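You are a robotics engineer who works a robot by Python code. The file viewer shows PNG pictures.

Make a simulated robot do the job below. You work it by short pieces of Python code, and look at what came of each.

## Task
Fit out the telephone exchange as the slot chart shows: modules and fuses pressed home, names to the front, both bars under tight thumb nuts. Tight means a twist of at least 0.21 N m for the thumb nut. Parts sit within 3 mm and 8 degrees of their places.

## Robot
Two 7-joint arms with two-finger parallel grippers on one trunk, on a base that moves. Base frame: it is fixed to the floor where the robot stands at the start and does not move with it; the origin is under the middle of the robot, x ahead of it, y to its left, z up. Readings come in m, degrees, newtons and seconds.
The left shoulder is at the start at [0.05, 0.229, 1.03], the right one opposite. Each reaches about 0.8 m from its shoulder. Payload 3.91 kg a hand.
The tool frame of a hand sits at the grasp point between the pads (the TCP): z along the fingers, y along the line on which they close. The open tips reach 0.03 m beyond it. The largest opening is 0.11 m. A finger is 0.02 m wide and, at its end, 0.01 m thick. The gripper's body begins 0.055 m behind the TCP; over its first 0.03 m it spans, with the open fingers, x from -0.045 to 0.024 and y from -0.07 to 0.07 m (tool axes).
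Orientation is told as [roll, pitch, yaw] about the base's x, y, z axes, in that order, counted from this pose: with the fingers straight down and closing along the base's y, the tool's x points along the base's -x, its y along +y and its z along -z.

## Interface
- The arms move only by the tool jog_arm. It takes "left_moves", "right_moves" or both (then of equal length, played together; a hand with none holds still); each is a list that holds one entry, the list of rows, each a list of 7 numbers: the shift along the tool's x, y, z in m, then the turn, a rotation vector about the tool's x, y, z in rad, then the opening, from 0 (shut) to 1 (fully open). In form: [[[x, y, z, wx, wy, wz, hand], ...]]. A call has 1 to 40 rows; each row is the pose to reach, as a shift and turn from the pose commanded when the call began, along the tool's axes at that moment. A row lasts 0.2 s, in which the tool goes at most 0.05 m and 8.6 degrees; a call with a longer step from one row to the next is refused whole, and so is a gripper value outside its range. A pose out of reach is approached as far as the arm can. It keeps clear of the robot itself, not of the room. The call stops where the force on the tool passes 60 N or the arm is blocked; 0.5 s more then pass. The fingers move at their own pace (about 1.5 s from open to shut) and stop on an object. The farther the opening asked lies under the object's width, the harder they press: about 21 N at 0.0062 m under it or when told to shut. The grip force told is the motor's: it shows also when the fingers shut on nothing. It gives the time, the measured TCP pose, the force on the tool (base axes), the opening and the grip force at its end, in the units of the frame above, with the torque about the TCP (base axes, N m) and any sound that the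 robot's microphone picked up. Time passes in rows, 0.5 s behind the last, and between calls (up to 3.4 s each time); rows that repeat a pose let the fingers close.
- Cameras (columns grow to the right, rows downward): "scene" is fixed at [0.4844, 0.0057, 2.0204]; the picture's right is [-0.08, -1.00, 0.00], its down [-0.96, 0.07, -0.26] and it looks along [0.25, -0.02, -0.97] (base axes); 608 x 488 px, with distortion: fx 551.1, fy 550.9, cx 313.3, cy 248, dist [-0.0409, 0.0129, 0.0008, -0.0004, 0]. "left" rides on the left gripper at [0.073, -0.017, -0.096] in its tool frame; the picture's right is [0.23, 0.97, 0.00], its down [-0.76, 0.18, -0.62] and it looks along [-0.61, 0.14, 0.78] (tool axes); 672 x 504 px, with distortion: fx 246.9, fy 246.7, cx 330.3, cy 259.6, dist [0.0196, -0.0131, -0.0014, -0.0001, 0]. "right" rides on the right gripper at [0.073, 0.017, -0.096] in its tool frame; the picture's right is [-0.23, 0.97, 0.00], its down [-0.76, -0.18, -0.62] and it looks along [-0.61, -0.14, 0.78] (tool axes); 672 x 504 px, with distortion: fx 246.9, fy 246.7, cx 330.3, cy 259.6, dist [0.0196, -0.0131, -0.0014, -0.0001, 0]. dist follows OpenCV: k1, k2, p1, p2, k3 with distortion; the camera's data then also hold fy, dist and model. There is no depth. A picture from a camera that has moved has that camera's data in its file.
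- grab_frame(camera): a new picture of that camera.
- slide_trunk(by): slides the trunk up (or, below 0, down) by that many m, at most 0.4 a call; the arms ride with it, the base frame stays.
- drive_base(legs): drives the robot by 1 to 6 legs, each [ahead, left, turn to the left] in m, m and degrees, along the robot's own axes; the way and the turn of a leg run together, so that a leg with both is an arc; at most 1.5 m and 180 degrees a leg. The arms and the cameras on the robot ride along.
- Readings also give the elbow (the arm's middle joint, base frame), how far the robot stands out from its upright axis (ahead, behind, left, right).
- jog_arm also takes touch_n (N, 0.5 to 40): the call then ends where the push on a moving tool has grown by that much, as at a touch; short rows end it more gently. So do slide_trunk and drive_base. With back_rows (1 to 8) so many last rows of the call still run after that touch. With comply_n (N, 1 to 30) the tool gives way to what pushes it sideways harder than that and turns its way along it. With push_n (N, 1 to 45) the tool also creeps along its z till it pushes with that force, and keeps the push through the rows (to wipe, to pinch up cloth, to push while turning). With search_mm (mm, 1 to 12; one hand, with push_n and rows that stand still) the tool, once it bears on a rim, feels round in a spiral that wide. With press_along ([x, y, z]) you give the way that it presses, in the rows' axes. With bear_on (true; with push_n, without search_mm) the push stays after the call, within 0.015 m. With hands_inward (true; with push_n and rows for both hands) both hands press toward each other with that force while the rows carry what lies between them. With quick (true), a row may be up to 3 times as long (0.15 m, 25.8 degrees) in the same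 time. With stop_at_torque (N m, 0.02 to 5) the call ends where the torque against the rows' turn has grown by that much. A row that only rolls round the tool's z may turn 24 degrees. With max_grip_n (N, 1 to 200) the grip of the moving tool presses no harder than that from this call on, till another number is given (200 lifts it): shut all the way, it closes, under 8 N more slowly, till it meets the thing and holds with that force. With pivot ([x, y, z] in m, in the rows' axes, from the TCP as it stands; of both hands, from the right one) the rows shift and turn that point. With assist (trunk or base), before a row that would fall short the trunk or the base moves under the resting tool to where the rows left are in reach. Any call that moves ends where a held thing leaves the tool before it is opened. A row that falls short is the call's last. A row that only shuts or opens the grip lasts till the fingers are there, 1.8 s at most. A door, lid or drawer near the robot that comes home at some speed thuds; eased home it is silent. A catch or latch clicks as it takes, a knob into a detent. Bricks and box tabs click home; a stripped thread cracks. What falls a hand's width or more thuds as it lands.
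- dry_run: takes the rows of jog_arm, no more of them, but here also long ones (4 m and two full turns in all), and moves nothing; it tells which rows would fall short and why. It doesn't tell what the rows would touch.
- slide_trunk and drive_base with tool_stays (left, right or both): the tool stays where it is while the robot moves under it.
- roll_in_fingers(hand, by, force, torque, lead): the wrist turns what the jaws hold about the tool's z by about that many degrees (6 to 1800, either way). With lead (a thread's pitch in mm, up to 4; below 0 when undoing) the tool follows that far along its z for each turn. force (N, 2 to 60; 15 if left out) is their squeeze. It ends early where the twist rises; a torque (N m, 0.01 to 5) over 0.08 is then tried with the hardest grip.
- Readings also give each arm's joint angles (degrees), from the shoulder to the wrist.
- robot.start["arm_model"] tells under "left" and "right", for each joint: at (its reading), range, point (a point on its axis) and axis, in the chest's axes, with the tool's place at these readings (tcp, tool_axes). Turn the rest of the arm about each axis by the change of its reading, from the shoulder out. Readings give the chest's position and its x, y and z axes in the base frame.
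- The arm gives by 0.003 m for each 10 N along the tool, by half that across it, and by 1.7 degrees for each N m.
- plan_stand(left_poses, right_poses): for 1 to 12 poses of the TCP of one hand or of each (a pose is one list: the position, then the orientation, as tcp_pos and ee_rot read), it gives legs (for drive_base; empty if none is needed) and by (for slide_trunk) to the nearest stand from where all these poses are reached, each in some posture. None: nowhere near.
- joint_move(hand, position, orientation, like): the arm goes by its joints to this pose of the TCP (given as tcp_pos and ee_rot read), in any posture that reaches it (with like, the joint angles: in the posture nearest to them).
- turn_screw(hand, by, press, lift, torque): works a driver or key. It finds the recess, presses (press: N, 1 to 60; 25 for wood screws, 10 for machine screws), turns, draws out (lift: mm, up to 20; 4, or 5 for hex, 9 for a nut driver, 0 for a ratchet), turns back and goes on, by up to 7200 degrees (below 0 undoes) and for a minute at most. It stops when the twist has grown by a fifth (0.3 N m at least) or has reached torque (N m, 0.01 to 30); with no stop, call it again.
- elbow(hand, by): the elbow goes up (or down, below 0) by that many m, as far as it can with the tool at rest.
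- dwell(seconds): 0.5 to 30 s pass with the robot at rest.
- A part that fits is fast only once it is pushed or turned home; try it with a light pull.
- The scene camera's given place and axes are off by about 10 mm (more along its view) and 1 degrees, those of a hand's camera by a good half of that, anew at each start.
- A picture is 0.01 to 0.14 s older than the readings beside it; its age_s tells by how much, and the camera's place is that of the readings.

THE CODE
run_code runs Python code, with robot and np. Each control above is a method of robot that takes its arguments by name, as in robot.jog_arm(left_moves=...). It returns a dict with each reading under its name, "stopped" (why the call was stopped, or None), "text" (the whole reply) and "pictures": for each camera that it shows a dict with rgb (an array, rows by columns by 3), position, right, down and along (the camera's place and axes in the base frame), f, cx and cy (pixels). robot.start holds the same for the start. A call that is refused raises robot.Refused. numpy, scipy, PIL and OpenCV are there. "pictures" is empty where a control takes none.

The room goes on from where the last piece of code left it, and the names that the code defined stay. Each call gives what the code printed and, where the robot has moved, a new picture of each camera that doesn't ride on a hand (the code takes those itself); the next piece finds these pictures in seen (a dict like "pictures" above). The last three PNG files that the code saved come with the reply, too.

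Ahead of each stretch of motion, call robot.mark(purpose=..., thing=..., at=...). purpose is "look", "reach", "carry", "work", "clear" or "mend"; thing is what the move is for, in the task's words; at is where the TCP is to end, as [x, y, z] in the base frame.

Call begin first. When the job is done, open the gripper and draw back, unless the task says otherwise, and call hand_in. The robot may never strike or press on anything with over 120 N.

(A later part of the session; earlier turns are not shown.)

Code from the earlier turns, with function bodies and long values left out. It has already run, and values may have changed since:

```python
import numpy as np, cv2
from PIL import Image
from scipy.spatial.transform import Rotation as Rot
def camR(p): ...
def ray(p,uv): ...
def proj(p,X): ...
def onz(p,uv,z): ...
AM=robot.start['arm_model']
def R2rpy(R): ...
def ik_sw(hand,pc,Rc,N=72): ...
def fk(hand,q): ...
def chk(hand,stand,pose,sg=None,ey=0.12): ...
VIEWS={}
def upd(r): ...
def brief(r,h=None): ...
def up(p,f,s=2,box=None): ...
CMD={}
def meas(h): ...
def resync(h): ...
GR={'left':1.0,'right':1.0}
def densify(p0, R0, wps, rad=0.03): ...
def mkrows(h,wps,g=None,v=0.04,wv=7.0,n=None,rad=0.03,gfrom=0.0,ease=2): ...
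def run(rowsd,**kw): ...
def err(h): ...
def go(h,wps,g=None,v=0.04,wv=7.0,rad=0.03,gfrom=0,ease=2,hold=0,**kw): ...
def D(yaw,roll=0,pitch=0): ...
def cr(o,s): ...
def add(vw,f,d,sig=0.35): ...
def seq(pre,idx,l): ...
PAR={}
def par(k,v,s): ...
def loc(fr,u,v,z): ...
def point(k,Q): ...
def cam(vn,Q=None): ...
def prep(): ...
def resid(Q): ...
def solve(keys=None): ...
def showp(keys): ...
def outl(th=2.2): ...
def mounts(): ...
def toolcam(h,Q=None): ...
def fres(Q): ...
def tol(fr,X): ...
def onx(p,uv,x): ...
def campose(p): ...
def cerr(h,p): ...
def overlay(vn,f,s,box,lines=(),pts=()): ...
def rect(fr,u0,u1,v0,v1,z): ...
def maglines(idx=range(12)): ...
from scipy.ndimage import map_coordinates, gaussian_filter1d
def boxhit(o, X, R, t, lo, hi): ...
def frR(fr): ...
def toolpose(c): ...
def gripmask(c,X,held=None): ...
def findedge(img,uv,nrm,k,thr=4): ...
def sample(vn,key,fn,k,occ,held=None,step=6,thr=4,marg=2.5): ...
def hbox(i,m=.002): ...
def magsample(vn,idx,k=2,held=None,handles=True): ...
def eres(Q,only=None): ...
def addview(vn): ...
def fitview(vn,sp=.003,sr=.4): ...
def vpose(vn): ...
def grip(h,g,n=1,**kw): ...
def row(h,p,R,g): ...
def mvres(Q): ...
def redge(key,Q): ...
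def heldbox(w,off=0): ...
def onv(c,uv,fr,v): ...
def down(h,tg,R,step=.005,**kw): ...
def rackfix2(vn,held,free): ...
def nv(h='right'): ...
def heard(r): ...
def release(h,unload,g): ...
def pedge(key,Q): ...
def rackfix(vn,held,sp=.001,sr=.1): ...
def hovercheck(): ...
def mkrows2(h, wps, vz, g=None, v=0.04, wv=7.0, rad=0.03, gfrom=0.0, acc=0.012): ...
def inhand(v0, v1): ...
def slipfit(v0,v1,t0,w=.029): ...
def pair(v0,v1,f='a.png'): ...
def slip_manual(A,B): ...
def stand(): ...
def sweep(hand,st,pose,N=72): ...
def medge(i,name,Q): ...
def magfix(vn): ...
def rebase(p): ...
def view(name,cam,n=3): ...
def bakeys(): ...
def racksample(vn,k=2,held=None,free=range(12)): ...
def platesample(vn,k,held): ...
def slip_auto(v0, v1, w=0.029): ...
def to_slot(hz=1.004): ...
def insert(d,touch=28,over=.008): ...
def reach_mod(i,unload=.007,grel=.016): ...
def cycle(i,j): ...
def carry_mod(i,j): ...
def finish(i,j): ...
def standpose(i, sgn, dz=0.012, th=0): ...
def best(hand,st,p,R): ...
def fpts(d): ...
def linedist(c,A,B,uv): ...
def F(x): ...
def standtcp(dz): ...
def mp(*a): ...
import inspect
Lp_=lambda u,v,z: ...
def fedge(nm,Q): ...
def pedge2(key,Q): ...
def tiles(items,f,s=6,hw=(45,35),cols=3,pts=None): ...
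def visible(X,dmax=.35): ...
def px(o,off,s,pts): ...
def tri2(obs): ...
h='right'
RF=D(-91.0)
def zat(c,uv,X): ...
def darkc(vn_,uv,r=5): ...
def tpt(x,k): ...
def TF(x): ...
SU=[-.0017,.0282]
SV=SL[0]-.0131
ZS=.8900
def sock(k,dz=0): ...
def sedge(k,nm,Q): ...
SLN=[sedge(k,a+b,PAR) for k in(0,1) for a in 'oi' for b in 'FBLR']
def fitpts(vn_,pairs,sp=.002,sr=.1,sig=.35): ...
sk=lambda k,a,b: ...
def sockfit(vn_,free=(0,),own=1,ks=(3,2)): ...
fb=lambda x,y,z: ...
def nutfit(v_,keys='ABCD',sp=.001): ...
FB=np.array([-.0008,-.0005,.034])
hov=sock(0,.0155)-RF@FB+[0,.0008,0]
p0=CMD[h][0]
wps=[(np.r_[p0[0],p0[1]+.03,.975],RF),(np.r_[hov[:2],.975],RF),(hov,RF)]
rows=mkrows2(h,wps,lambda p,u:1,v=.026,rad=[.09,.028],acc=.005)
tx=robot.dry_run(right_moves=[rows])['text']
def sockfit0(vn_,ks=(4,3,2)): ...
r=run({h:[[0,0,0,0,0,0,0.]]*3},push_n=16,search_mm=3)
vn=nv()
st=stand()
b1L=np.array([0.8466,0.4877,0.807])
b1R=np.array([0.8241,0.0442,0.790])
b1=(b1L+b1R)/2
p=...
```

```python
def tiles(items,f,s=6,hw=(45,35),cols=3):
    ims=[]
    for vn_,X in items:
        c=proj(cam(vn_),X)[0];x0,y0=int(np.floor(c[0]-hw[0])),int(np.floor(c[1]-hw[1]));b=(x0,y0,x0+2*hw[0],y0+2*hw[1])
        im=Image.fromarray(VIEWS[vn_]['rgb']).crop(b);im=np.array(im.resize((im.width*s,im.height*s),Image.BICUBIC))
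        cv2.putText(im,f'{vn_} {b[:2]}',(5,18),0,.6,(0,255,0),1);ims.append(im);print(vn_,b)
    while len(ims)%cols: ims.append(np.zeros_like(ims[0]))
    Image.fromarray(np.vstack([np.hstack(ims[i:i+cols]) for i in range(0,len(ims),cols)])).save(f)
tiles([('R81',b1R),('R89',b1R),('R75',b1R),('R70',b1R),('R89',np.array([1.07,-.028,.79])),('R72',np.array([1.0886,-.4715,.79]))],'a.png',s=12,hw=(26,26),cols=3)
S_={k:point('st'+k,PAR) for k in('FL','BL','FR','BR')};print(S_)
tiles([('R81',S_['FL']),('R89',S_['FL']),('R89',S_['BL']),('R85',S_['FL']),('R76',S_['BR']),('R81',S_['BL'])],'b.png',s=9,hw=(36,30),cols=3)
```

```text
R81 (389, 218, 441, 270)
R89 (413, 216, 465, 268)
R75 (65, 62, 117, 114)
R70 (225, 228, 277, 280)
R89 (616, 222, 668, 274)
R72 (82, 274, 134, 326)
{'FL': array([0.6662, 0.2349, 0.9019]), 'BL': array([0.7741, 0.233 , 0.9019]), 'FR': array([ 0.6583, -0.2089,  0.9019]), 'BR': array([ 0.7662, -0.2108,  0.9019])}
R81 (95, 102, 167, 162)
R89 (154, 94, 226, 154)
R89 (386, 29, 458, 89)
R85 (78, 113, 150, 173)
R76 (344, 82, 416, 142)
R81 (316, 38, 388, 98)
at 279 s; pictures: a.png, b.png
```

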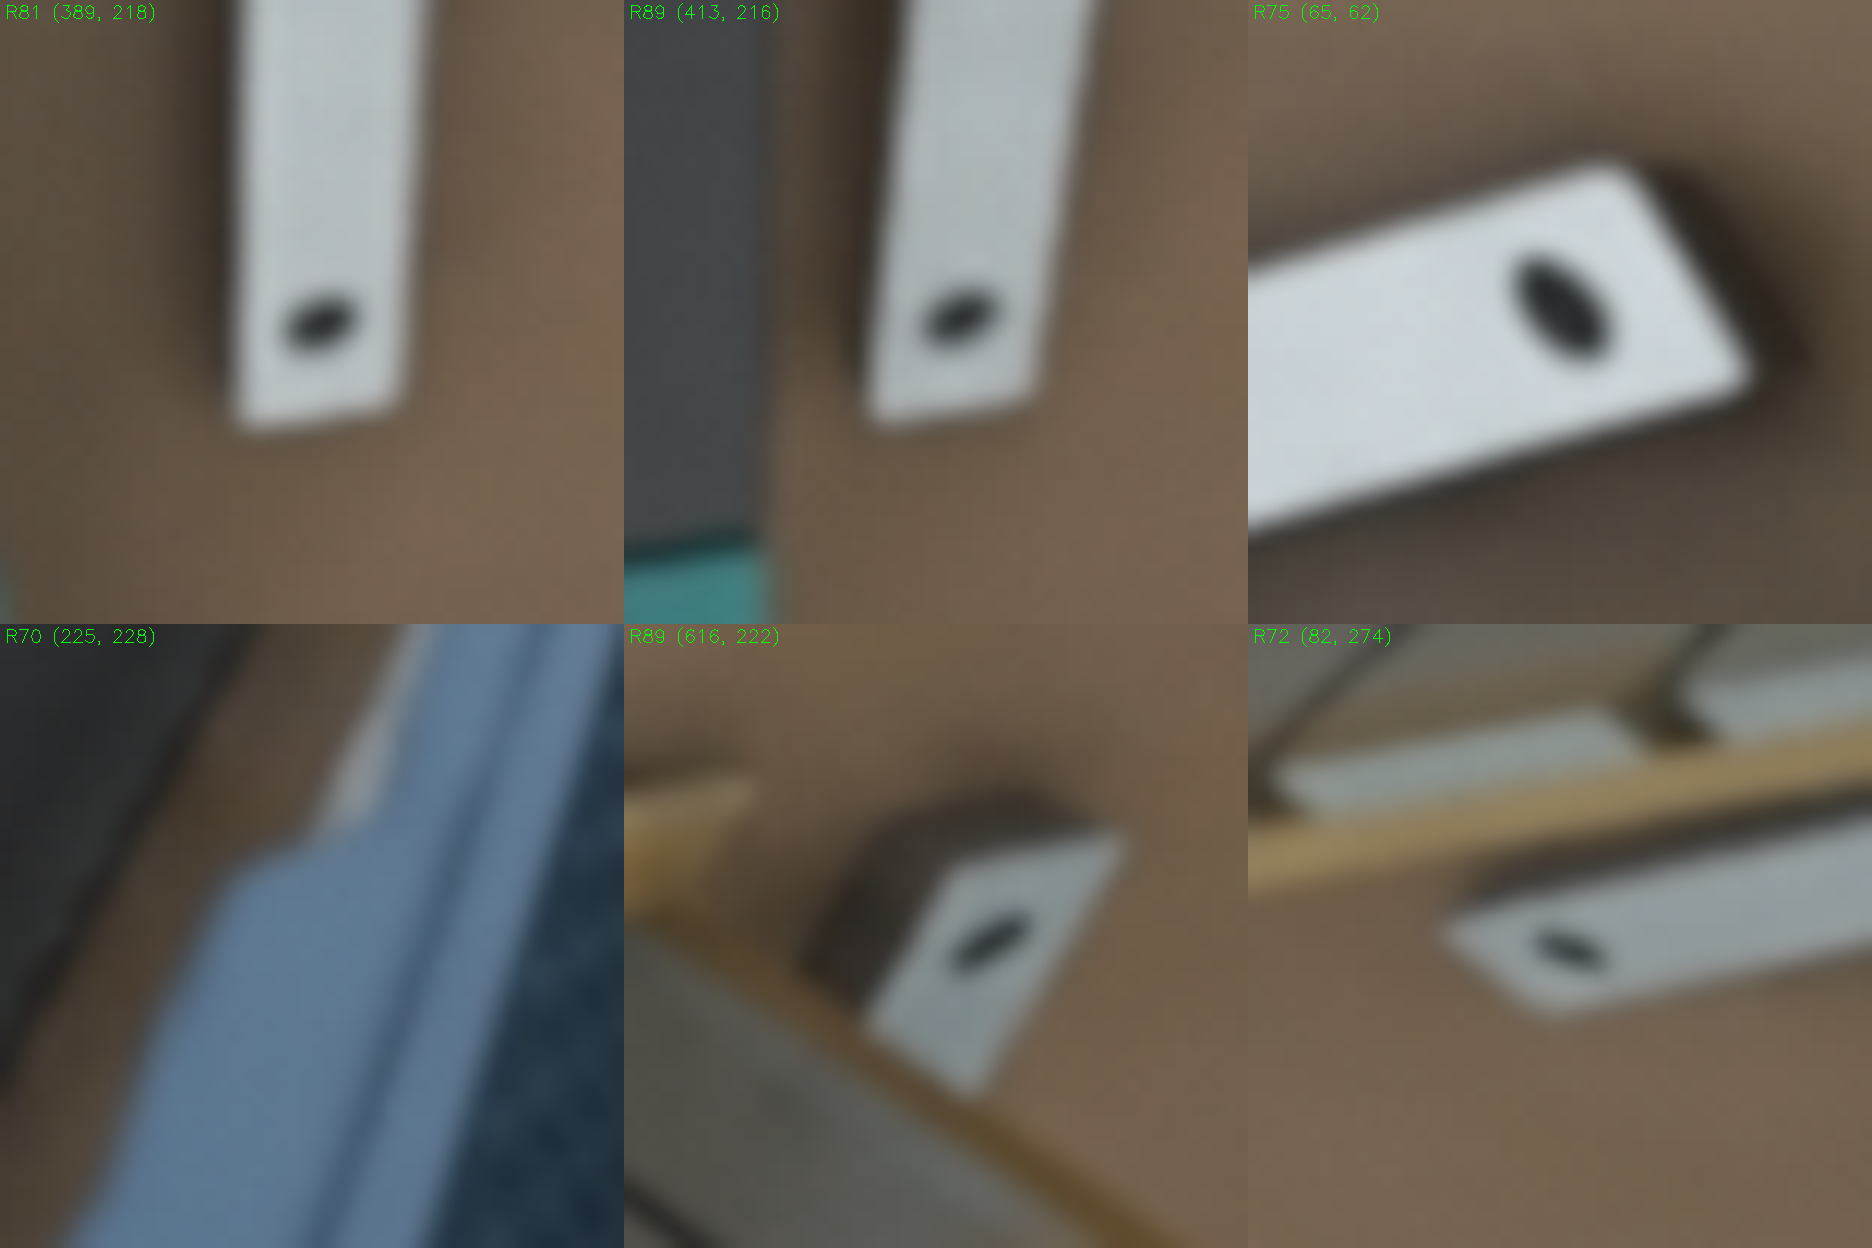

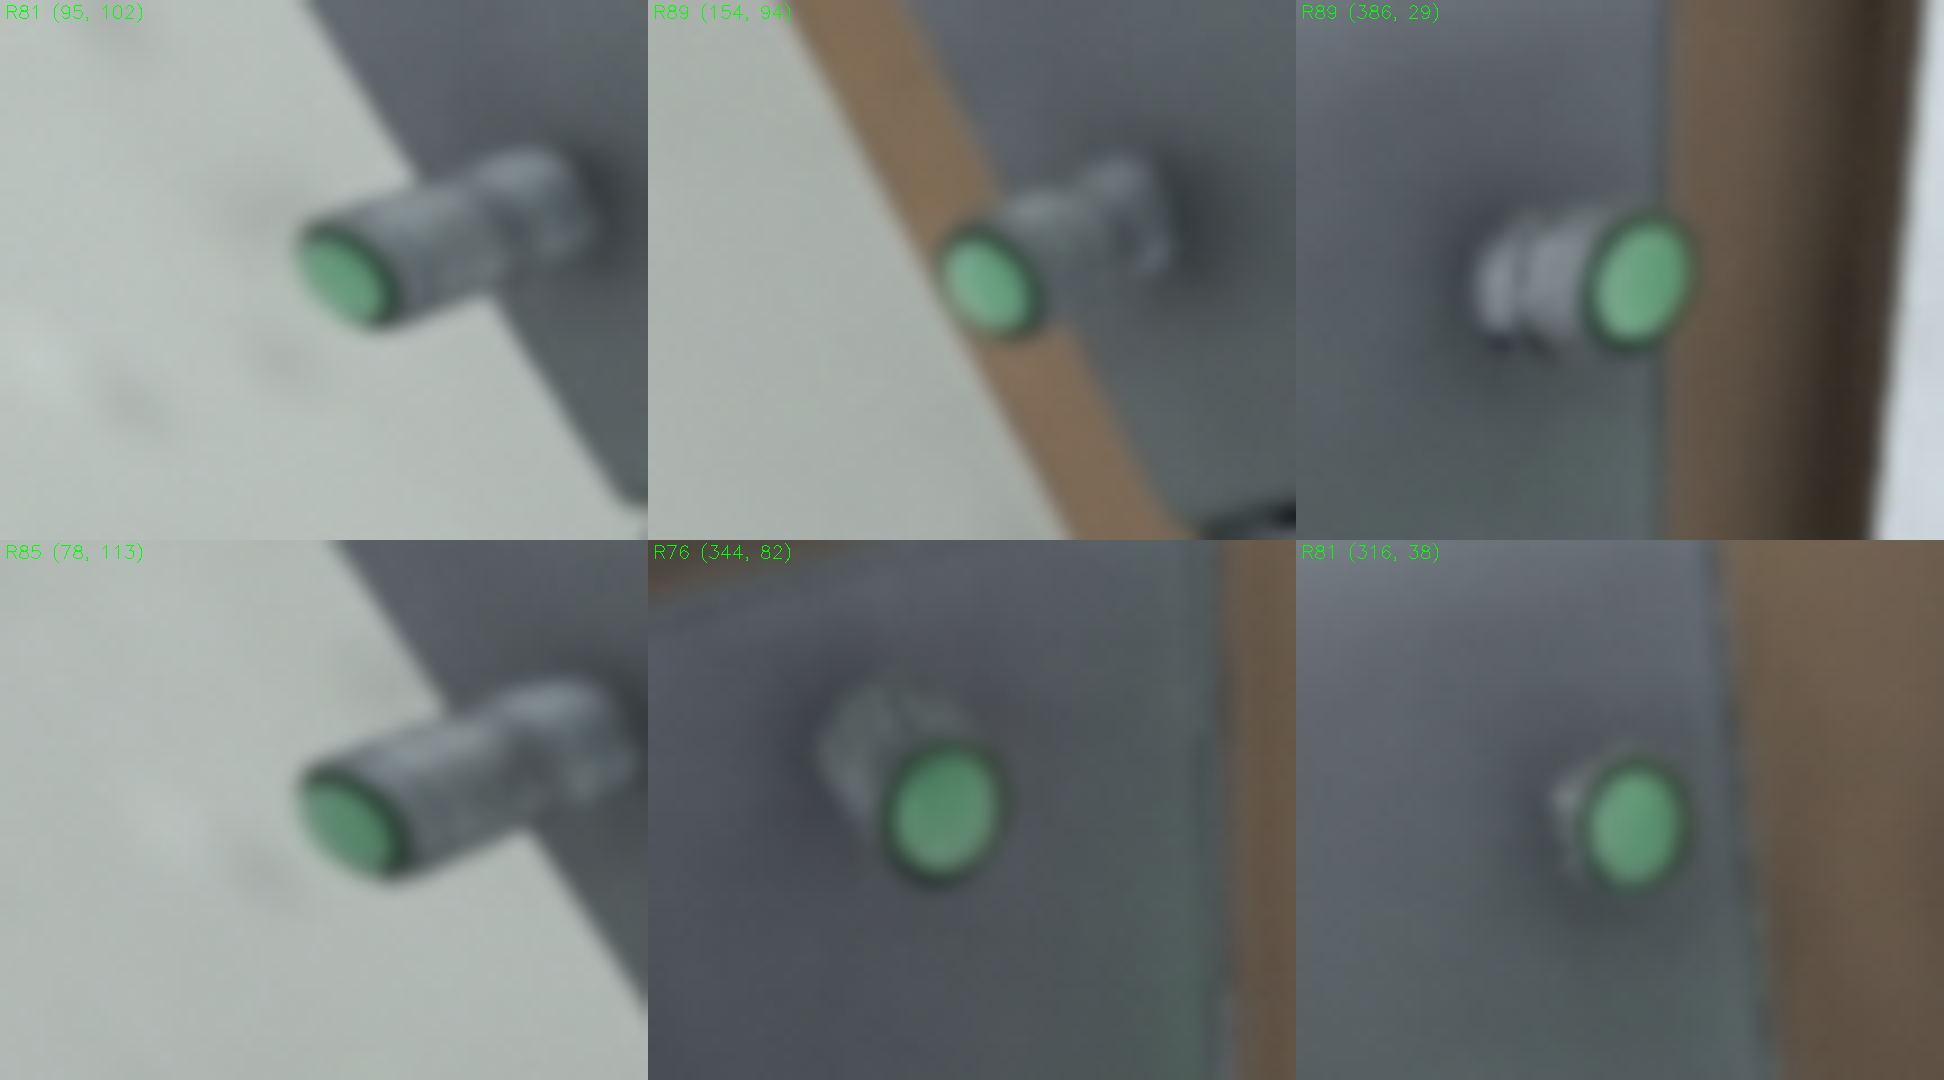

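```python
P81=px((389,218),(0,0),12,[(321,323),(236,432),(402,410),(238,0),(430,0)])
P89=px((413,216),(624,0),12,[(961,318),(866,428),(1036,404),(908,0),(1098,0)])
P75=px((65,62),(1248,0),12,[(1562,307),(1760,385),(1620,155),(1248,535),(1248,275),(1812,365),(1685,170)])
for k in range(3): print(*tri2([('R81',P81[k]),('R89',P89[k]),('R75',P75[k])]))
X1,_=tri2([('R81',P81[1]),('R89',P89[1]),('R75',P75[1])]);X2,_=tri2([('R81',P81[2]),('R89',P89[2]),('R75',P75[2])])
print('width',np.linalg.norm(X1-X2),zat(cam('R75'),P75[5],X1),zat(cam('R75'),P75[6],X2))
def blob(vn_,uv,r,f,z,lo=None):
    # centroid and equal-area diameter of a spot, measured on the level z
    c=cam(vn_);X=onz(c,np.array(uv,float),z);g=f(c['rgb'].astype(float))
    for it in range(3):
        a=np.linspace(-r,r,61);xx,yy=np.meshgrid(a,a);Pp=X+np.c_[xx.ravel(),yy.ravel(),0*xx.ravel()];q=proj(c,Pp)
        s=map_coordinates(g,[q[:,1],q[:,0]],order=1,mode='nearest').reshape(61,61);rr=np.hypot(xx,yy)
        bg=np.median(s[(rr>.85*r)&(rr<r)]);fg=np.percentile(s[rr<.5*r],90) if lo is None else lo
        w=np.clip(((s-bg)/(fg-bg)-.25)/.5,0,1)*(rr<r);X=X+[(w*xx).sum()/w.sum(),(w*yy).sum()/w.sum(),0]
    return X,2*np.sqrt(w.sum()*(a[1]-a[0])**2/np.pi),proj(c,X)[0]
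dark=lambda im:-im.sum(2)
green=lambda im:im[...,1]-.5*(im[...,0]+im[...,2])
for v_,P in(('R81',P81),('R89',P89),('R75',P75)): print(v_,blob(v_,P[0],.007,dark,X1[2]))
SO={}
for v_ in('R75','R76','R81','R82','R83','R84','R85','R89'):
    for k,X in S_.items():
        c=cam(v_);uv=proj(c,X)[0]
        if (X-c['position'])@c['along']>.03 and 8<uv[0]<664 and 8<uv[1]<280 and np.linalg.norm(X-c['position'])<.25:
            o=blob(v_,uv,.007,green,X[2]);SO[(v_,k)]=o[2];print(v_,k,np.round((o[0]-X)*1000,2),round(o[1]*1000,2))
for k in('FL','BL'):
    X,e=tri2([(v_,uv) for (v_,kk),uv in SO.items() if kk==k]);print(k,tol(PAR['rack'],X),e)
c=cam('R85');Pq=px((78,113),(0,540),9,[(470,700),(505,838),(570,680),(598,805),(640,755),(520,755),(405,860),(300,790)])
for uv in Pq:
    X=zat(c,uv,S_['FL']);print(np.round(X[2],4),np.round(np.linalg.norm((X-S_['FL'])[:2])*1000,2))
```

```text
[0.8247 0.0441 0.7897] [0.4 0.3 0.2]
[0.8157 0.0319 0.7896] [0.4 0.3 0.1]
[0.8324 0.0309 0.7897] [0.4 0.4 0. ]
width 0.016769557030209454 [0.8166 0.0318 0.782 ] [0.8311 0.0311 0.783 ]
R81 (array([0.8243, 0.0441, 0.7896]), np.float64(0.006509400903493943), array([415.2904, 244.5464]))
R89 (array([0.825 , 0.0436, 0.7896]), np.float64(0.006598065954838543), array([440.5374, 242.0528]))
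R75 (array([0.8248, 0.0443, 0.7896]), np.float64(0.007026328136903212), array([90.7105, 87.3069]))
R75 FR [-0.71 -1.1   0.  ] 5.35
R75 BR [ 0.94 -1.37  0.  ] 4.74
R76 BR [0.81 1.39 0.  ] 4.29
R81 FL [ 0.65 -0.33  0.  ] 4.12
R81 BL [ 0.2  -0.35  0.  ] 4.34
R82 FL [ 1.03 -0.57  0.  ] 4.15
R82 BL [ 0.   -0.68  0.  ] 4.29
R83 FL [ 0.54 -0.35  0.  ] 4.13
R83 BL [ 0.46 -0.31  0.  ] 4.32
R84 FL [ 1.57 -1.09  0.  ] 4.08
R84 BL [-0.64 -1.15  0.  ] 4.24
R85 FL [ 0.49 -0.3   0.  ] 4.08
R85 BL [ 0.39 -0.24  0.  ] 4.28
R89 FL [ 0.12 -0.29  0.  ] 4.35
R89 BL [ 0.66 -0.24  0.  ] 4.35
FL [[-0.0549  0.2213  0.8996]] [0.7 0.6 0.7 2.5 1.2 0.6]
BL [[0.0539 0.2216 0.9044]] [0.4 0.5 1.2 3.  1.2 0.9]
0.8879 2.8
0.8925 3.23
0.8796 2.16
0.8843 3.54
0.8782 2.19
0.8871 0.16
0.8997 2.42
0.9026 1.71
at 279 s; pictures: none, as the robot has not moved
```

```python
for hh_,pp in(('right',[(135,828),(240,685),(1098,552),(1250,705)]),('left',[(70,742),(215,586),(1040,697),(1150,852)])):
    tc_=toolcam(hh_)
    for uv in px((0,0),(0,0),2,pp):
        d=ray(tc_,uv);o=tc_['position'];print(hh_,np.round((o+d*(-.055-o[2])/d[2])*1000,1),np.round((o+d*(.024-o[0])/d[0])*1000,1))
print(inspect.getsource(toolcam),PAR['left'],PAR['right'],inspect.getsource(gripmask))
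print([(n_,np.round(p['tcp'],2),p['ee']) for n_,p in VIEWS.items() if p['cam']=='left'])
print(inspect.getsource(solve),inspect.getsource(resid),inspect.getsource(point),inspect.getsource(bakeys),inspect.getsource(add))
view('S6','scene');up(VIEWS['S6'],'s.png',5,(60,170,440,380))
```

```text
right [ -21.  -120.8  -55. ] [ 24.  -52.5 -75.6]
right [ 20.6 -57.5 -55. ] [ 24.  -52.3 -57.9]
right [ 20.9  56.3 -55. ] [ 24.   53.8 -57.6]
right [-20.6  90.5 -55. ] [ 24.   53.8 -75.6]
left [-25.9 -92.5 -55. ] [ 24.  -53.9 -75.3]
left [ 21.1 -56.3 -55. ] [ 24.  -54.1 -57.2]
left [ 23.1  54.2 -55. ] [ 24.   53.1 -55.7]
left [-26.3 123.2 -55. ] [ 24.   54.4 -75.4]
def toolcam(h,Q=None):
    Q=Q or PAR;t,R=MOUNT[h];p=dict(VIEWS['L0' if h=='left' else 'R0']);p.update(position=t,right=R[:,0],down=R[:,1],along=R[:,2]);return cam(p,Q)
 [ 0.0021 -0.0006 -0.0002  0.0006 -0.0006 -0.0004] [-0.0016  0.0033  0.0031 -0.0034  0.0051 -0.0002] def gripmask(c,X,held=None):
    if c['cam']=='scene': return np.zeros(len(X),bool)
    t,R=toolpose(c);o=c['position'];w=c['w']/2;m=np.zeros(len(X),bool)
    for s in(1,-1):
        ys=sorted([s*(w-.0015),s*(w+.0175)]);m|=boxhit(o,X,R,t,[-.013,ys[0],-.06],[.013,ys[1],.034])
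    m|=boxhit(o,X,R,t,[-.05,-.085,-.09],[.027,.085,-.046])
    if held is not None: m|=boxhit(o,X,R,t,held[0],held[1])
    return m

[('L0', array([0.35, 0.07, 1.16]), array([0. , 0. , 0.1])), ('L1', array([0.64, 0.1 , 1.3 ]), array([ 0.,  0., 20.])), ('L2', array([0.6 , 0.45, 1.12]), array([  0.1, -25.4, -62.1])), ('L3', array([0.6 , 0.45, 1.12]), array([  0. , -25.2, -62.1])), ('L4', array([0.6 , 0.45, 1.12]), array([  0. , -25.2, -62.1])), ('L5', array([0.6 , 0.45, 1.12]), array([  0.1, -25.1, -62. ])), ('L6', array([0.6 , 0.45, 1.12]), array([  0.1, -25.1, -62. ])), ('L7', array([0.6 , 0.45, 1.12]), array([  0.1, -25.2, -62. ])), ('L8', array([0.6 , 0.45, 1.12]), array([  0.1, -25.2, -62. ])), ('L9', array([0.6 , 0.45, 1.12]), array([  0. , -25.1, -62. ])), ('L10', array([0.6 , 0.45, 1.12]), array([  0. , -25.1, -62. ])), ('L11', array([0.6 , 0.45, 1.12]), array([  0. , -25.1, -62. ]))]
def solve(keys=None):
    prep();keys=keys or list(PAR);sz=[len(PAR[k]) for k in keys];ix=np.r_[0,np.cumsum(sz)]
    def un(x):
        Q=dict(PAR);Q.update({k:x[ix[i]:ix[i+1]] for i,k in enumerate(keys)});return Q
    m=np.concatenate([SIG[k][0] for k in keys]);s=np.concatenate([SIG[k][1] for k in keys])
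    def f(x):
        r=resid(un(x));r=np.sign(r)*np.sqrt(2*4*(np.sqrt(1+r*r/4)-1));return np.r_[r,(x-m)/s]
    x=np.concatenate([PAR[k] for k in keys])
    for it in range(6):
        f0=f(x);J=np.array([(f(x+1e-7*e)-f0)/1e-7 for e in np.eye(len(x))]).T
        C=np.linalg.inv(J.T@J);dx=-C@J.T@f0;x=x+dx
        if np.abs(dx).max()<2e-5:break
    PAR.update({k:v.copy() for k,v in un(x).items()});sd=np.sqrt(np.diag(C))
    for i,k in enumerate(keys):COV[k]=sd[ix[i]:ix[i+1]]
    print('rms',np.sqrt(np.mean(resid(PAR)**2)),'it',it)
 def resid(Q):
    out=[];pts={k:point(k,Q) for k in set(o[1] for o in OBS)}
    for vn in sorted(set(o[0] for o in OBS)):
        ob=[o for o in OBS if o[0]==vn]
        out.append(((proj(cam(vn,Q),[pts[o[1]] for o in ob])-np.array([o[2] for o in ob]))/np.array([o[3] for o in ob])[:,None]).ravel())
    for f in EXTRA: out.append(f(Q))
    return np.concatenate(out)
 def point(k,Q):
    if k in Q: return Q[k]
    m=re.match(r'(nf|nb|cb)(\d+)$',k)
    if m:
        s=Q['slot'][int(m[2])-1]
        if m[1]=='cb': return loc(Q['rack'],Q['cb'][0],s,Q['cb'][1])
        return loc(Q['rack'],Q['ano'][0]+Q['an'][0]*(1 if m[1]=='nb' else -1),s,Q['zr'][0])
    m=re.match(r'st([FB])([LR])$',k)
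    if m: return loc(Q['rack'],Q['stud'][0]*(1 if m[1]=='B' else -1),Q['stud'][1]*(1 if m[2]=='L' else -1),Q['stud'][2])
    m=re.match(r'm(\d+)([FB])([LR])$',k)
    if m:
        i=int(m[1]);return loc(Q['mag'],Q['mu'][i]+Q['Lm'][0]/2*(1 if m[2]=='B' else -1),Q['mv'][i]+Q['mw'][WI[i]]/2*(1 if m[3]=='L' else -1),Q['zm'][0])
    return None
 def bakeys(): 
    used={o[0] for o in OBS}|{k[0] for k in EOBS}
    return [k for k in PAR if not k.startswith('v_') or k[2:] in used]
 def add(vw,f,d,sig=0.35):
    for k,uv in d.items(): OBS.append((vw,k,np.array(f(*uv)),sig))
at 279 s; pictures: s.png
```

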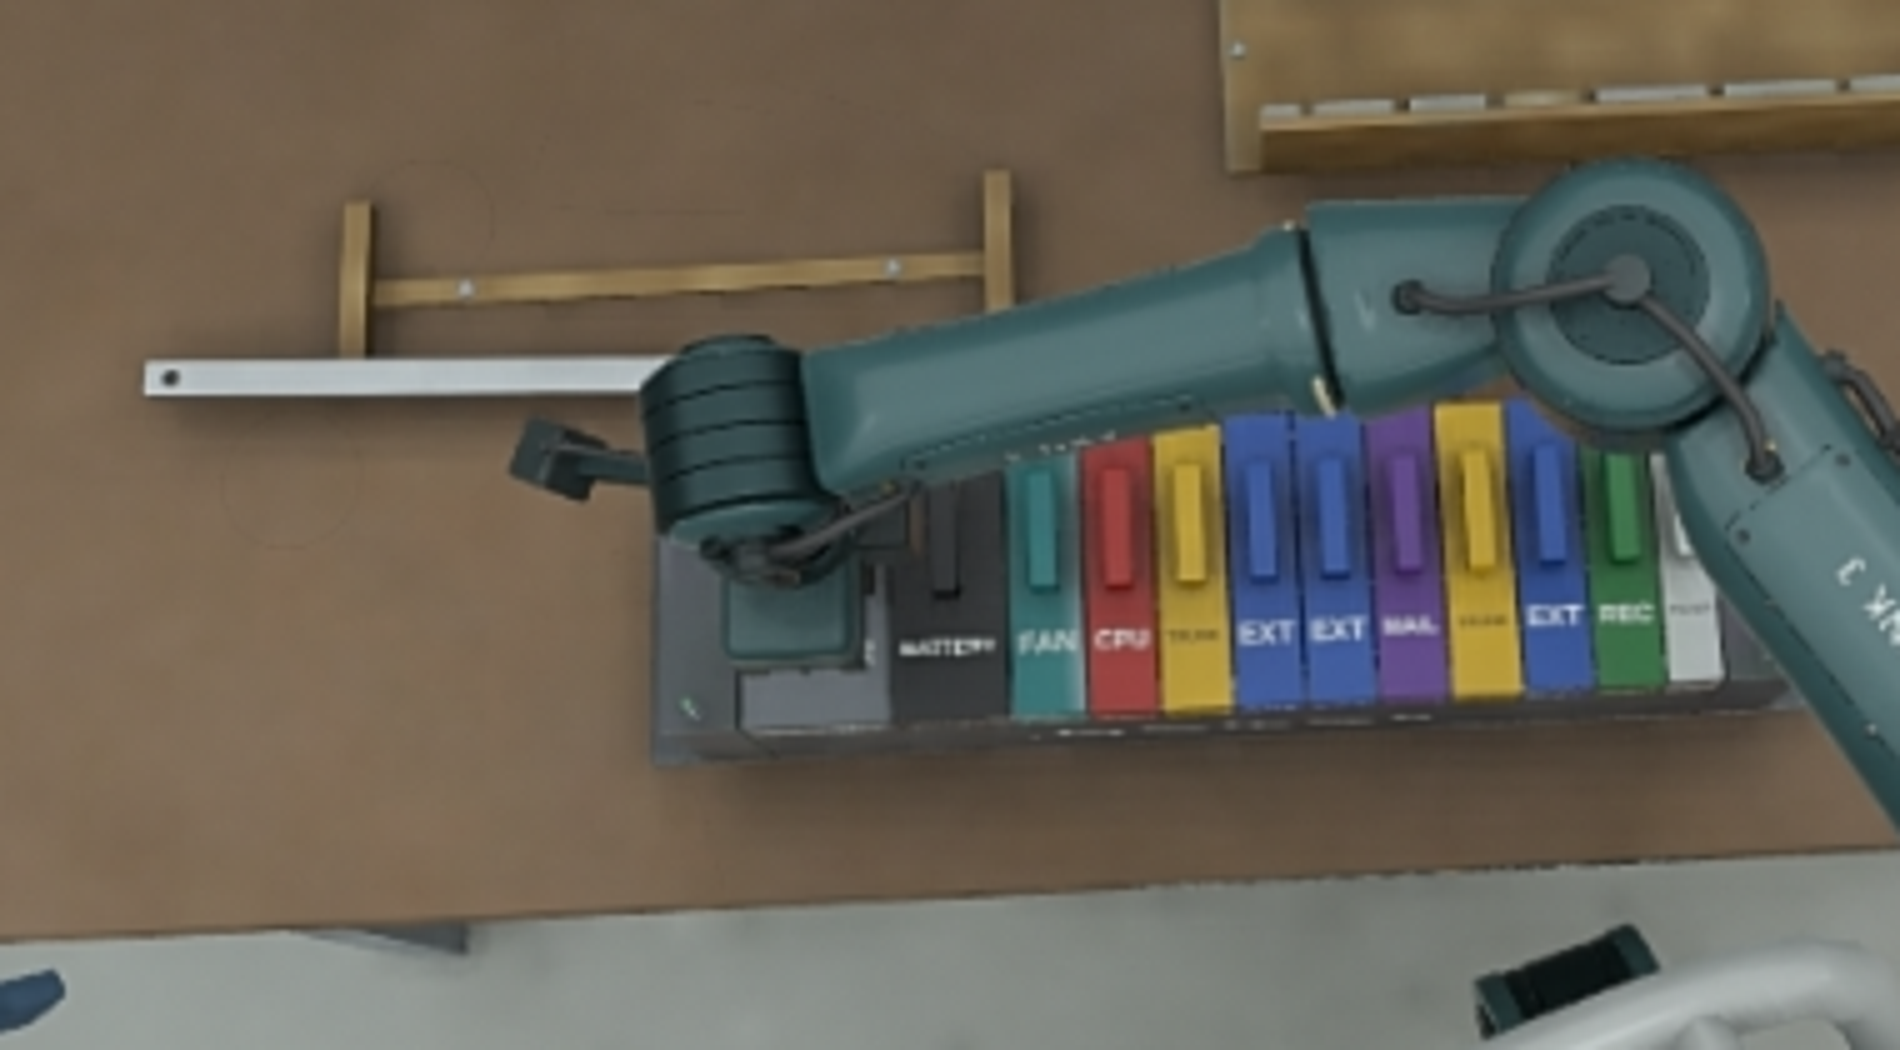

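```python
def both(rl,rr,dl=0,dr=0):
    z=lambda hh:[0,0,0,0,0,0,float(GR[hh])]
    rl=[z('left')]*dl+rl;rr=[z('right')]*dr+rr;n=max(len(rl),len(rr))
    return {'left':rl+[rl[-1]]*(n-len(rl)),'right':rr+[rr[-1]]*(n-len(rr))}
def barR(ax,tilt=0):
    # tool axes for a grip across a bar whose axis (toward the camera side) is ax
    x=ax/np.linalg.norm(ax);y=np.cross([0,0,-1.],x);y/=np.linalg.norm(y);R=np.c_[x,y,np.cross(x,y)]
    return R@Rot.from_euler('y',tilt,degrees=True).as_matrix()
b1R=np.array([.8247,.0441,.7897]);b1=(b1L+b1R)/2
RB1=barR(b1L-b1R,-20);print(R2rpy(RB1),RB1[:,2])
GP=np.array([0,0,.0245])   # bar's centre in the tool
b1c=b1-[0,0,.004];tgL=b1c-RB1@GP;hovL=tgL+[0,0,.035]
p=CMD['right'][0].copy()
robot.mark(purpose='clear',thing='second fuse',at=[.712,-.19,1.0])
r=run({'right':[row('right',p,CMD['right'][1],.014/.11)]});brief(r,'right')
obsR=np.array([.712,-.19,1.0])
rr=mkrows2('right',[(np.r_[p[:2],.99],RF),(obsR,D(-1))],lambda p,u:1,g=.03/.11,gfrom=1.0,v=.036,rad=.035,acc=.01)
rl=mkrows2('left',[(hovL+[-.02,.03,.09],RB1),(hovL,RB1)],lambda p,u:1,g=.03/.11,v=.034,rad=.07,acc=.009)
rows=both(rl,rr,dl=4);print(len(rl),len(rr))
tx=robot.dry_run(left_moves=[rows['left']],right_moves=[rows['right']])['text'];print(tx);assert tx.startswith('every row')
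robot.mark(purpose='reach',thing='first bar',at=tgL.tolist())
r=run(rows);brief(r);heard(r);print(err('left'),err('right'))
vr=nv('right');vl=nv('left');addview(vr);addview(vl);print(vr,vl)
up(VIEWS[vr],'a.png',2);up(VIEWS[vl],'b.png',2)
```

```text
[  0.     -17.7694 -92.8263] [-0.015  -0.3048 -0.9523]
t=279.8 stop=None
 right: p=[0.7178, 0.1745, 0.9239] e=[-0.1, 0.0, -91.1] F=[0.4, 0.6, 0.5] T=[0.0, -0.02, 0.02] w=0.0142 g=0.0 q=[90.3, -7.1, -101.2, 69.7, -85.7, 79.5, 7.3]
16 19
every row is in reach
t=284.1 stop=None
 left: p=[0.8367, 0.2725, 0.8548] e=[0.2, -17.9, -92.7] F=[-0.2, 0.3, 0.0] T=[0.01, 0.0, -0.03] w=0.0299 g=0.2 q=[75.0, 20.5, -87.9, 43.9, 100.8, -77.8, -92.5]
 right: p=[0.7118, -0.1904, 0.9993] e=[0.1, -0.1, -0.9] F=[-0.4, 0.1, -0.3] T=[0.0, 0.0, 0.0] w=0.03 g=0.0 q=[96.9, 66.0, -94.9, 135.9, -87.0, 88.8, -89.4]
(array([ 0.68, -0.87,  2.12]), array([-0.14, -0.18,  0.19])) (array([-0.2, -0.4, -0.7]), array([ 0.1, -0.1,  0.1]))
R91 L92
at 284 s; pictures: scene, a.png, b.png
```

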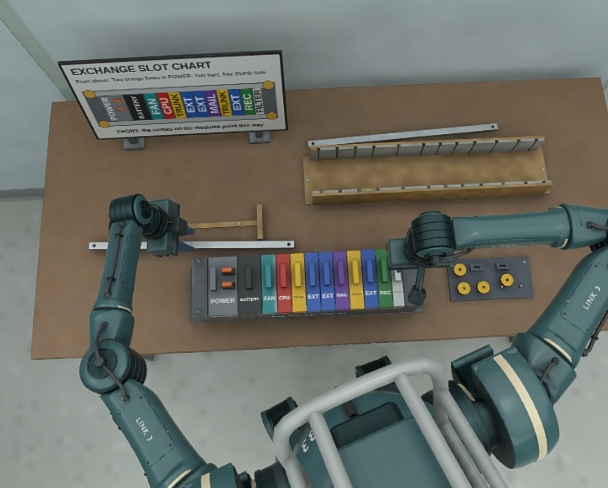

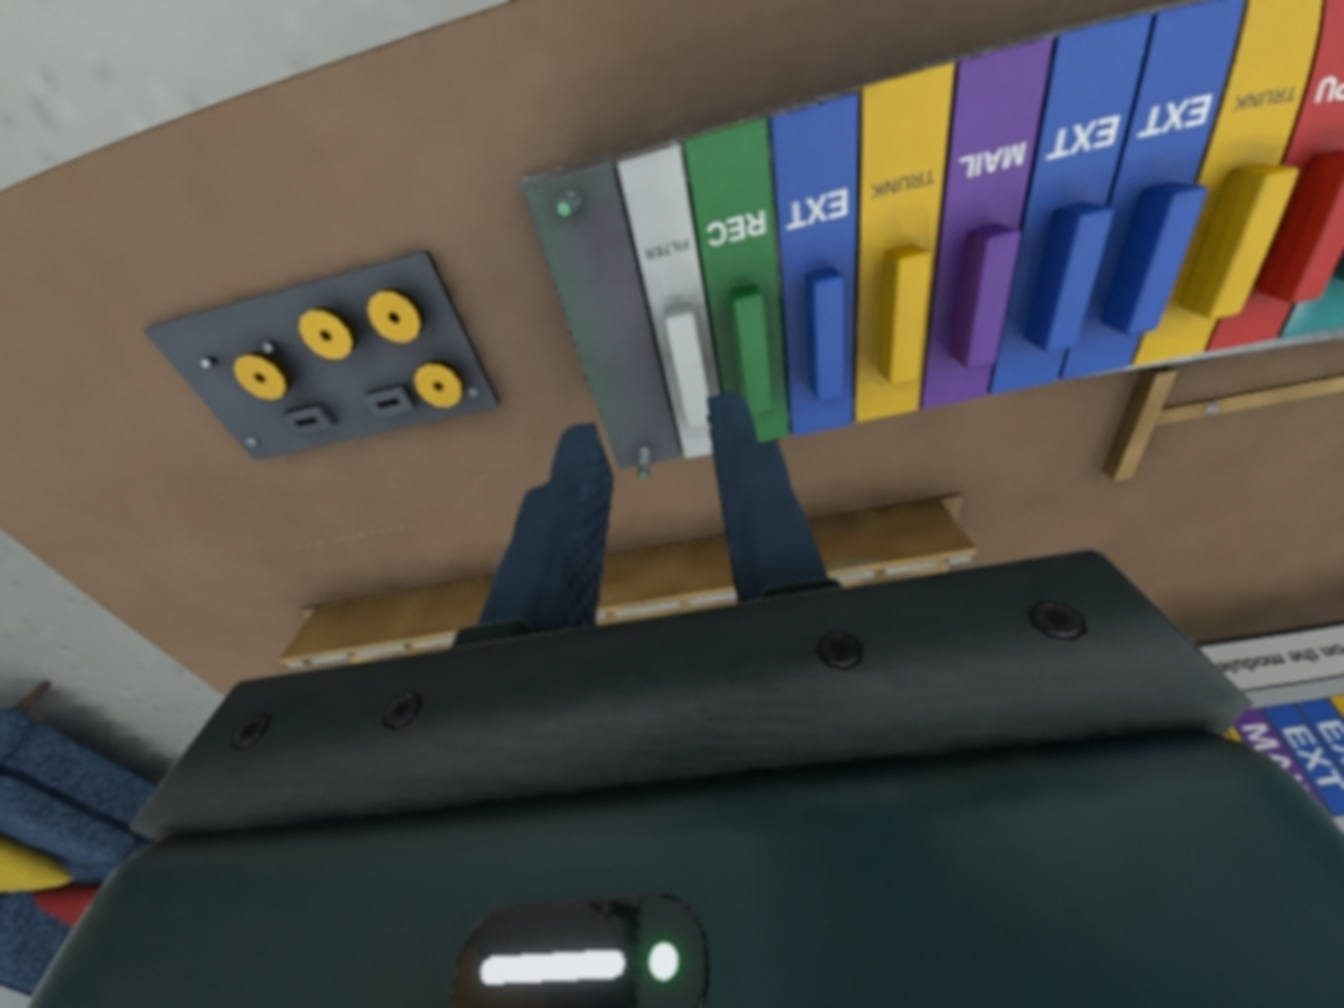

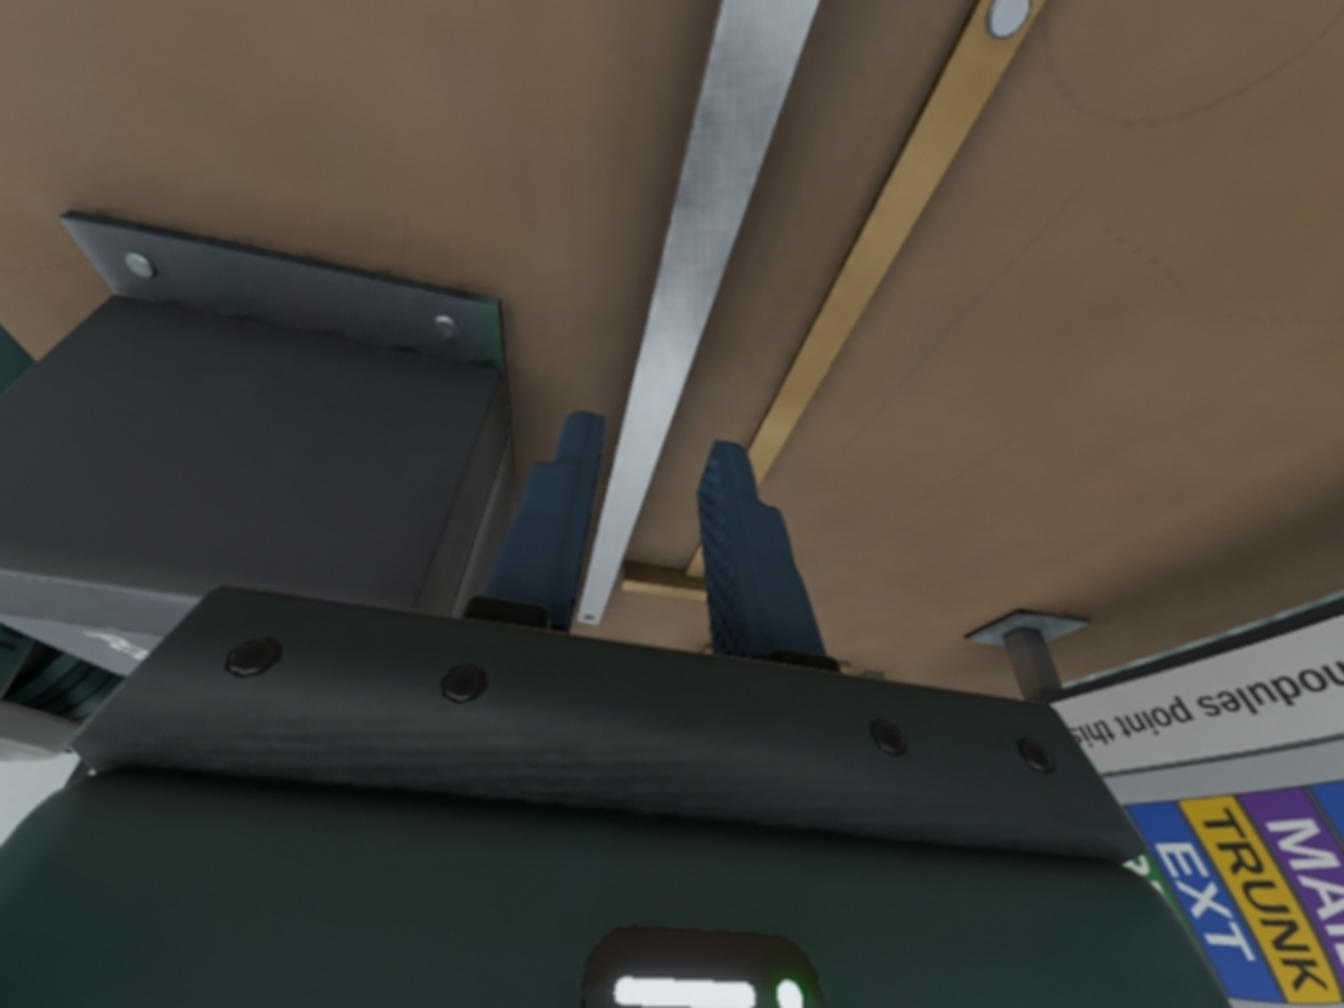

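```python
def barlines(L_,R_,w=.008,ext=.012):
    a=(L_-R_)/np.linalg.norm(L_-R_);n_=np.cross(a,[0,0,1.]);n_/=np.linalg.norm(n_)
    A_,B_=L_+a*ext,R_-a*ext
    return [(A_+n_*w,B_+n_*w),(A_-n_*w,B_-n_*w),(A_+n_*w,A_-n_*w),(B_+n_*w,B_-n_*w)]
def ovl(vn_,f,s,box,lines=(),pts=(),N=80):
    p=cam(vn_);im=Image.fromarray(p['rgb']).crop(box);im=np.array(im.resize((im.width*s,im.height*s),Image.BICUBIC))
    tr=lambda uv:((uv-np.array(box[:2])+.5)*s-.5)
    for a,b in lines:
        X=np.linspace(a,b,N);Xc=(X-p['position'])@camR(p);X=X[(Xc[:,2]>.01)&(np.hypot(Xc[:,0],Xc[:,1])<1.8*Xc[:,2])]
        if len(X)>1: cv2.polylines(im,[np.round(tr(proj(p,X))*16).astype(np.int32)],False,(255,0,0),1,cv2.LINE_AA,4)
    for X in pts:
        q=tr(proj(p,X)[0]);cv2.drawMarker(im,tuple(int(round(x)) for x in q),(255,0,0),cv2.MARKER_CROSS,11,1)
    Image.fromarray(im).save(f)
t,R=vpose('L92')
tips=[t+R@[sx*.0096,sy*.015,.0294] for sx in(1,-1) for sy in(1,-1)]
rk=lambda u,v,z:loc(PAR['rack'],u,v,z)
ovl('L92','a.png',4,(0,0,480,350),barlines(b1L,b1R)+[(rk(-.064,.237,.881),rk(.064,.237,.881)),(rk(.064,.237,.881),rk(.064,.237,.782)),(rk(-.064,.237,.783),rk(.064,.237,.783))],tips+[b1R])
view('S7','scene')
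ovl('S7','b.png',7,(80,190,320,290),barlines(b1L,b1R),[b1L,b1R]+tips)
```

```text
at 284 s; pictures: a.png, b.png
```

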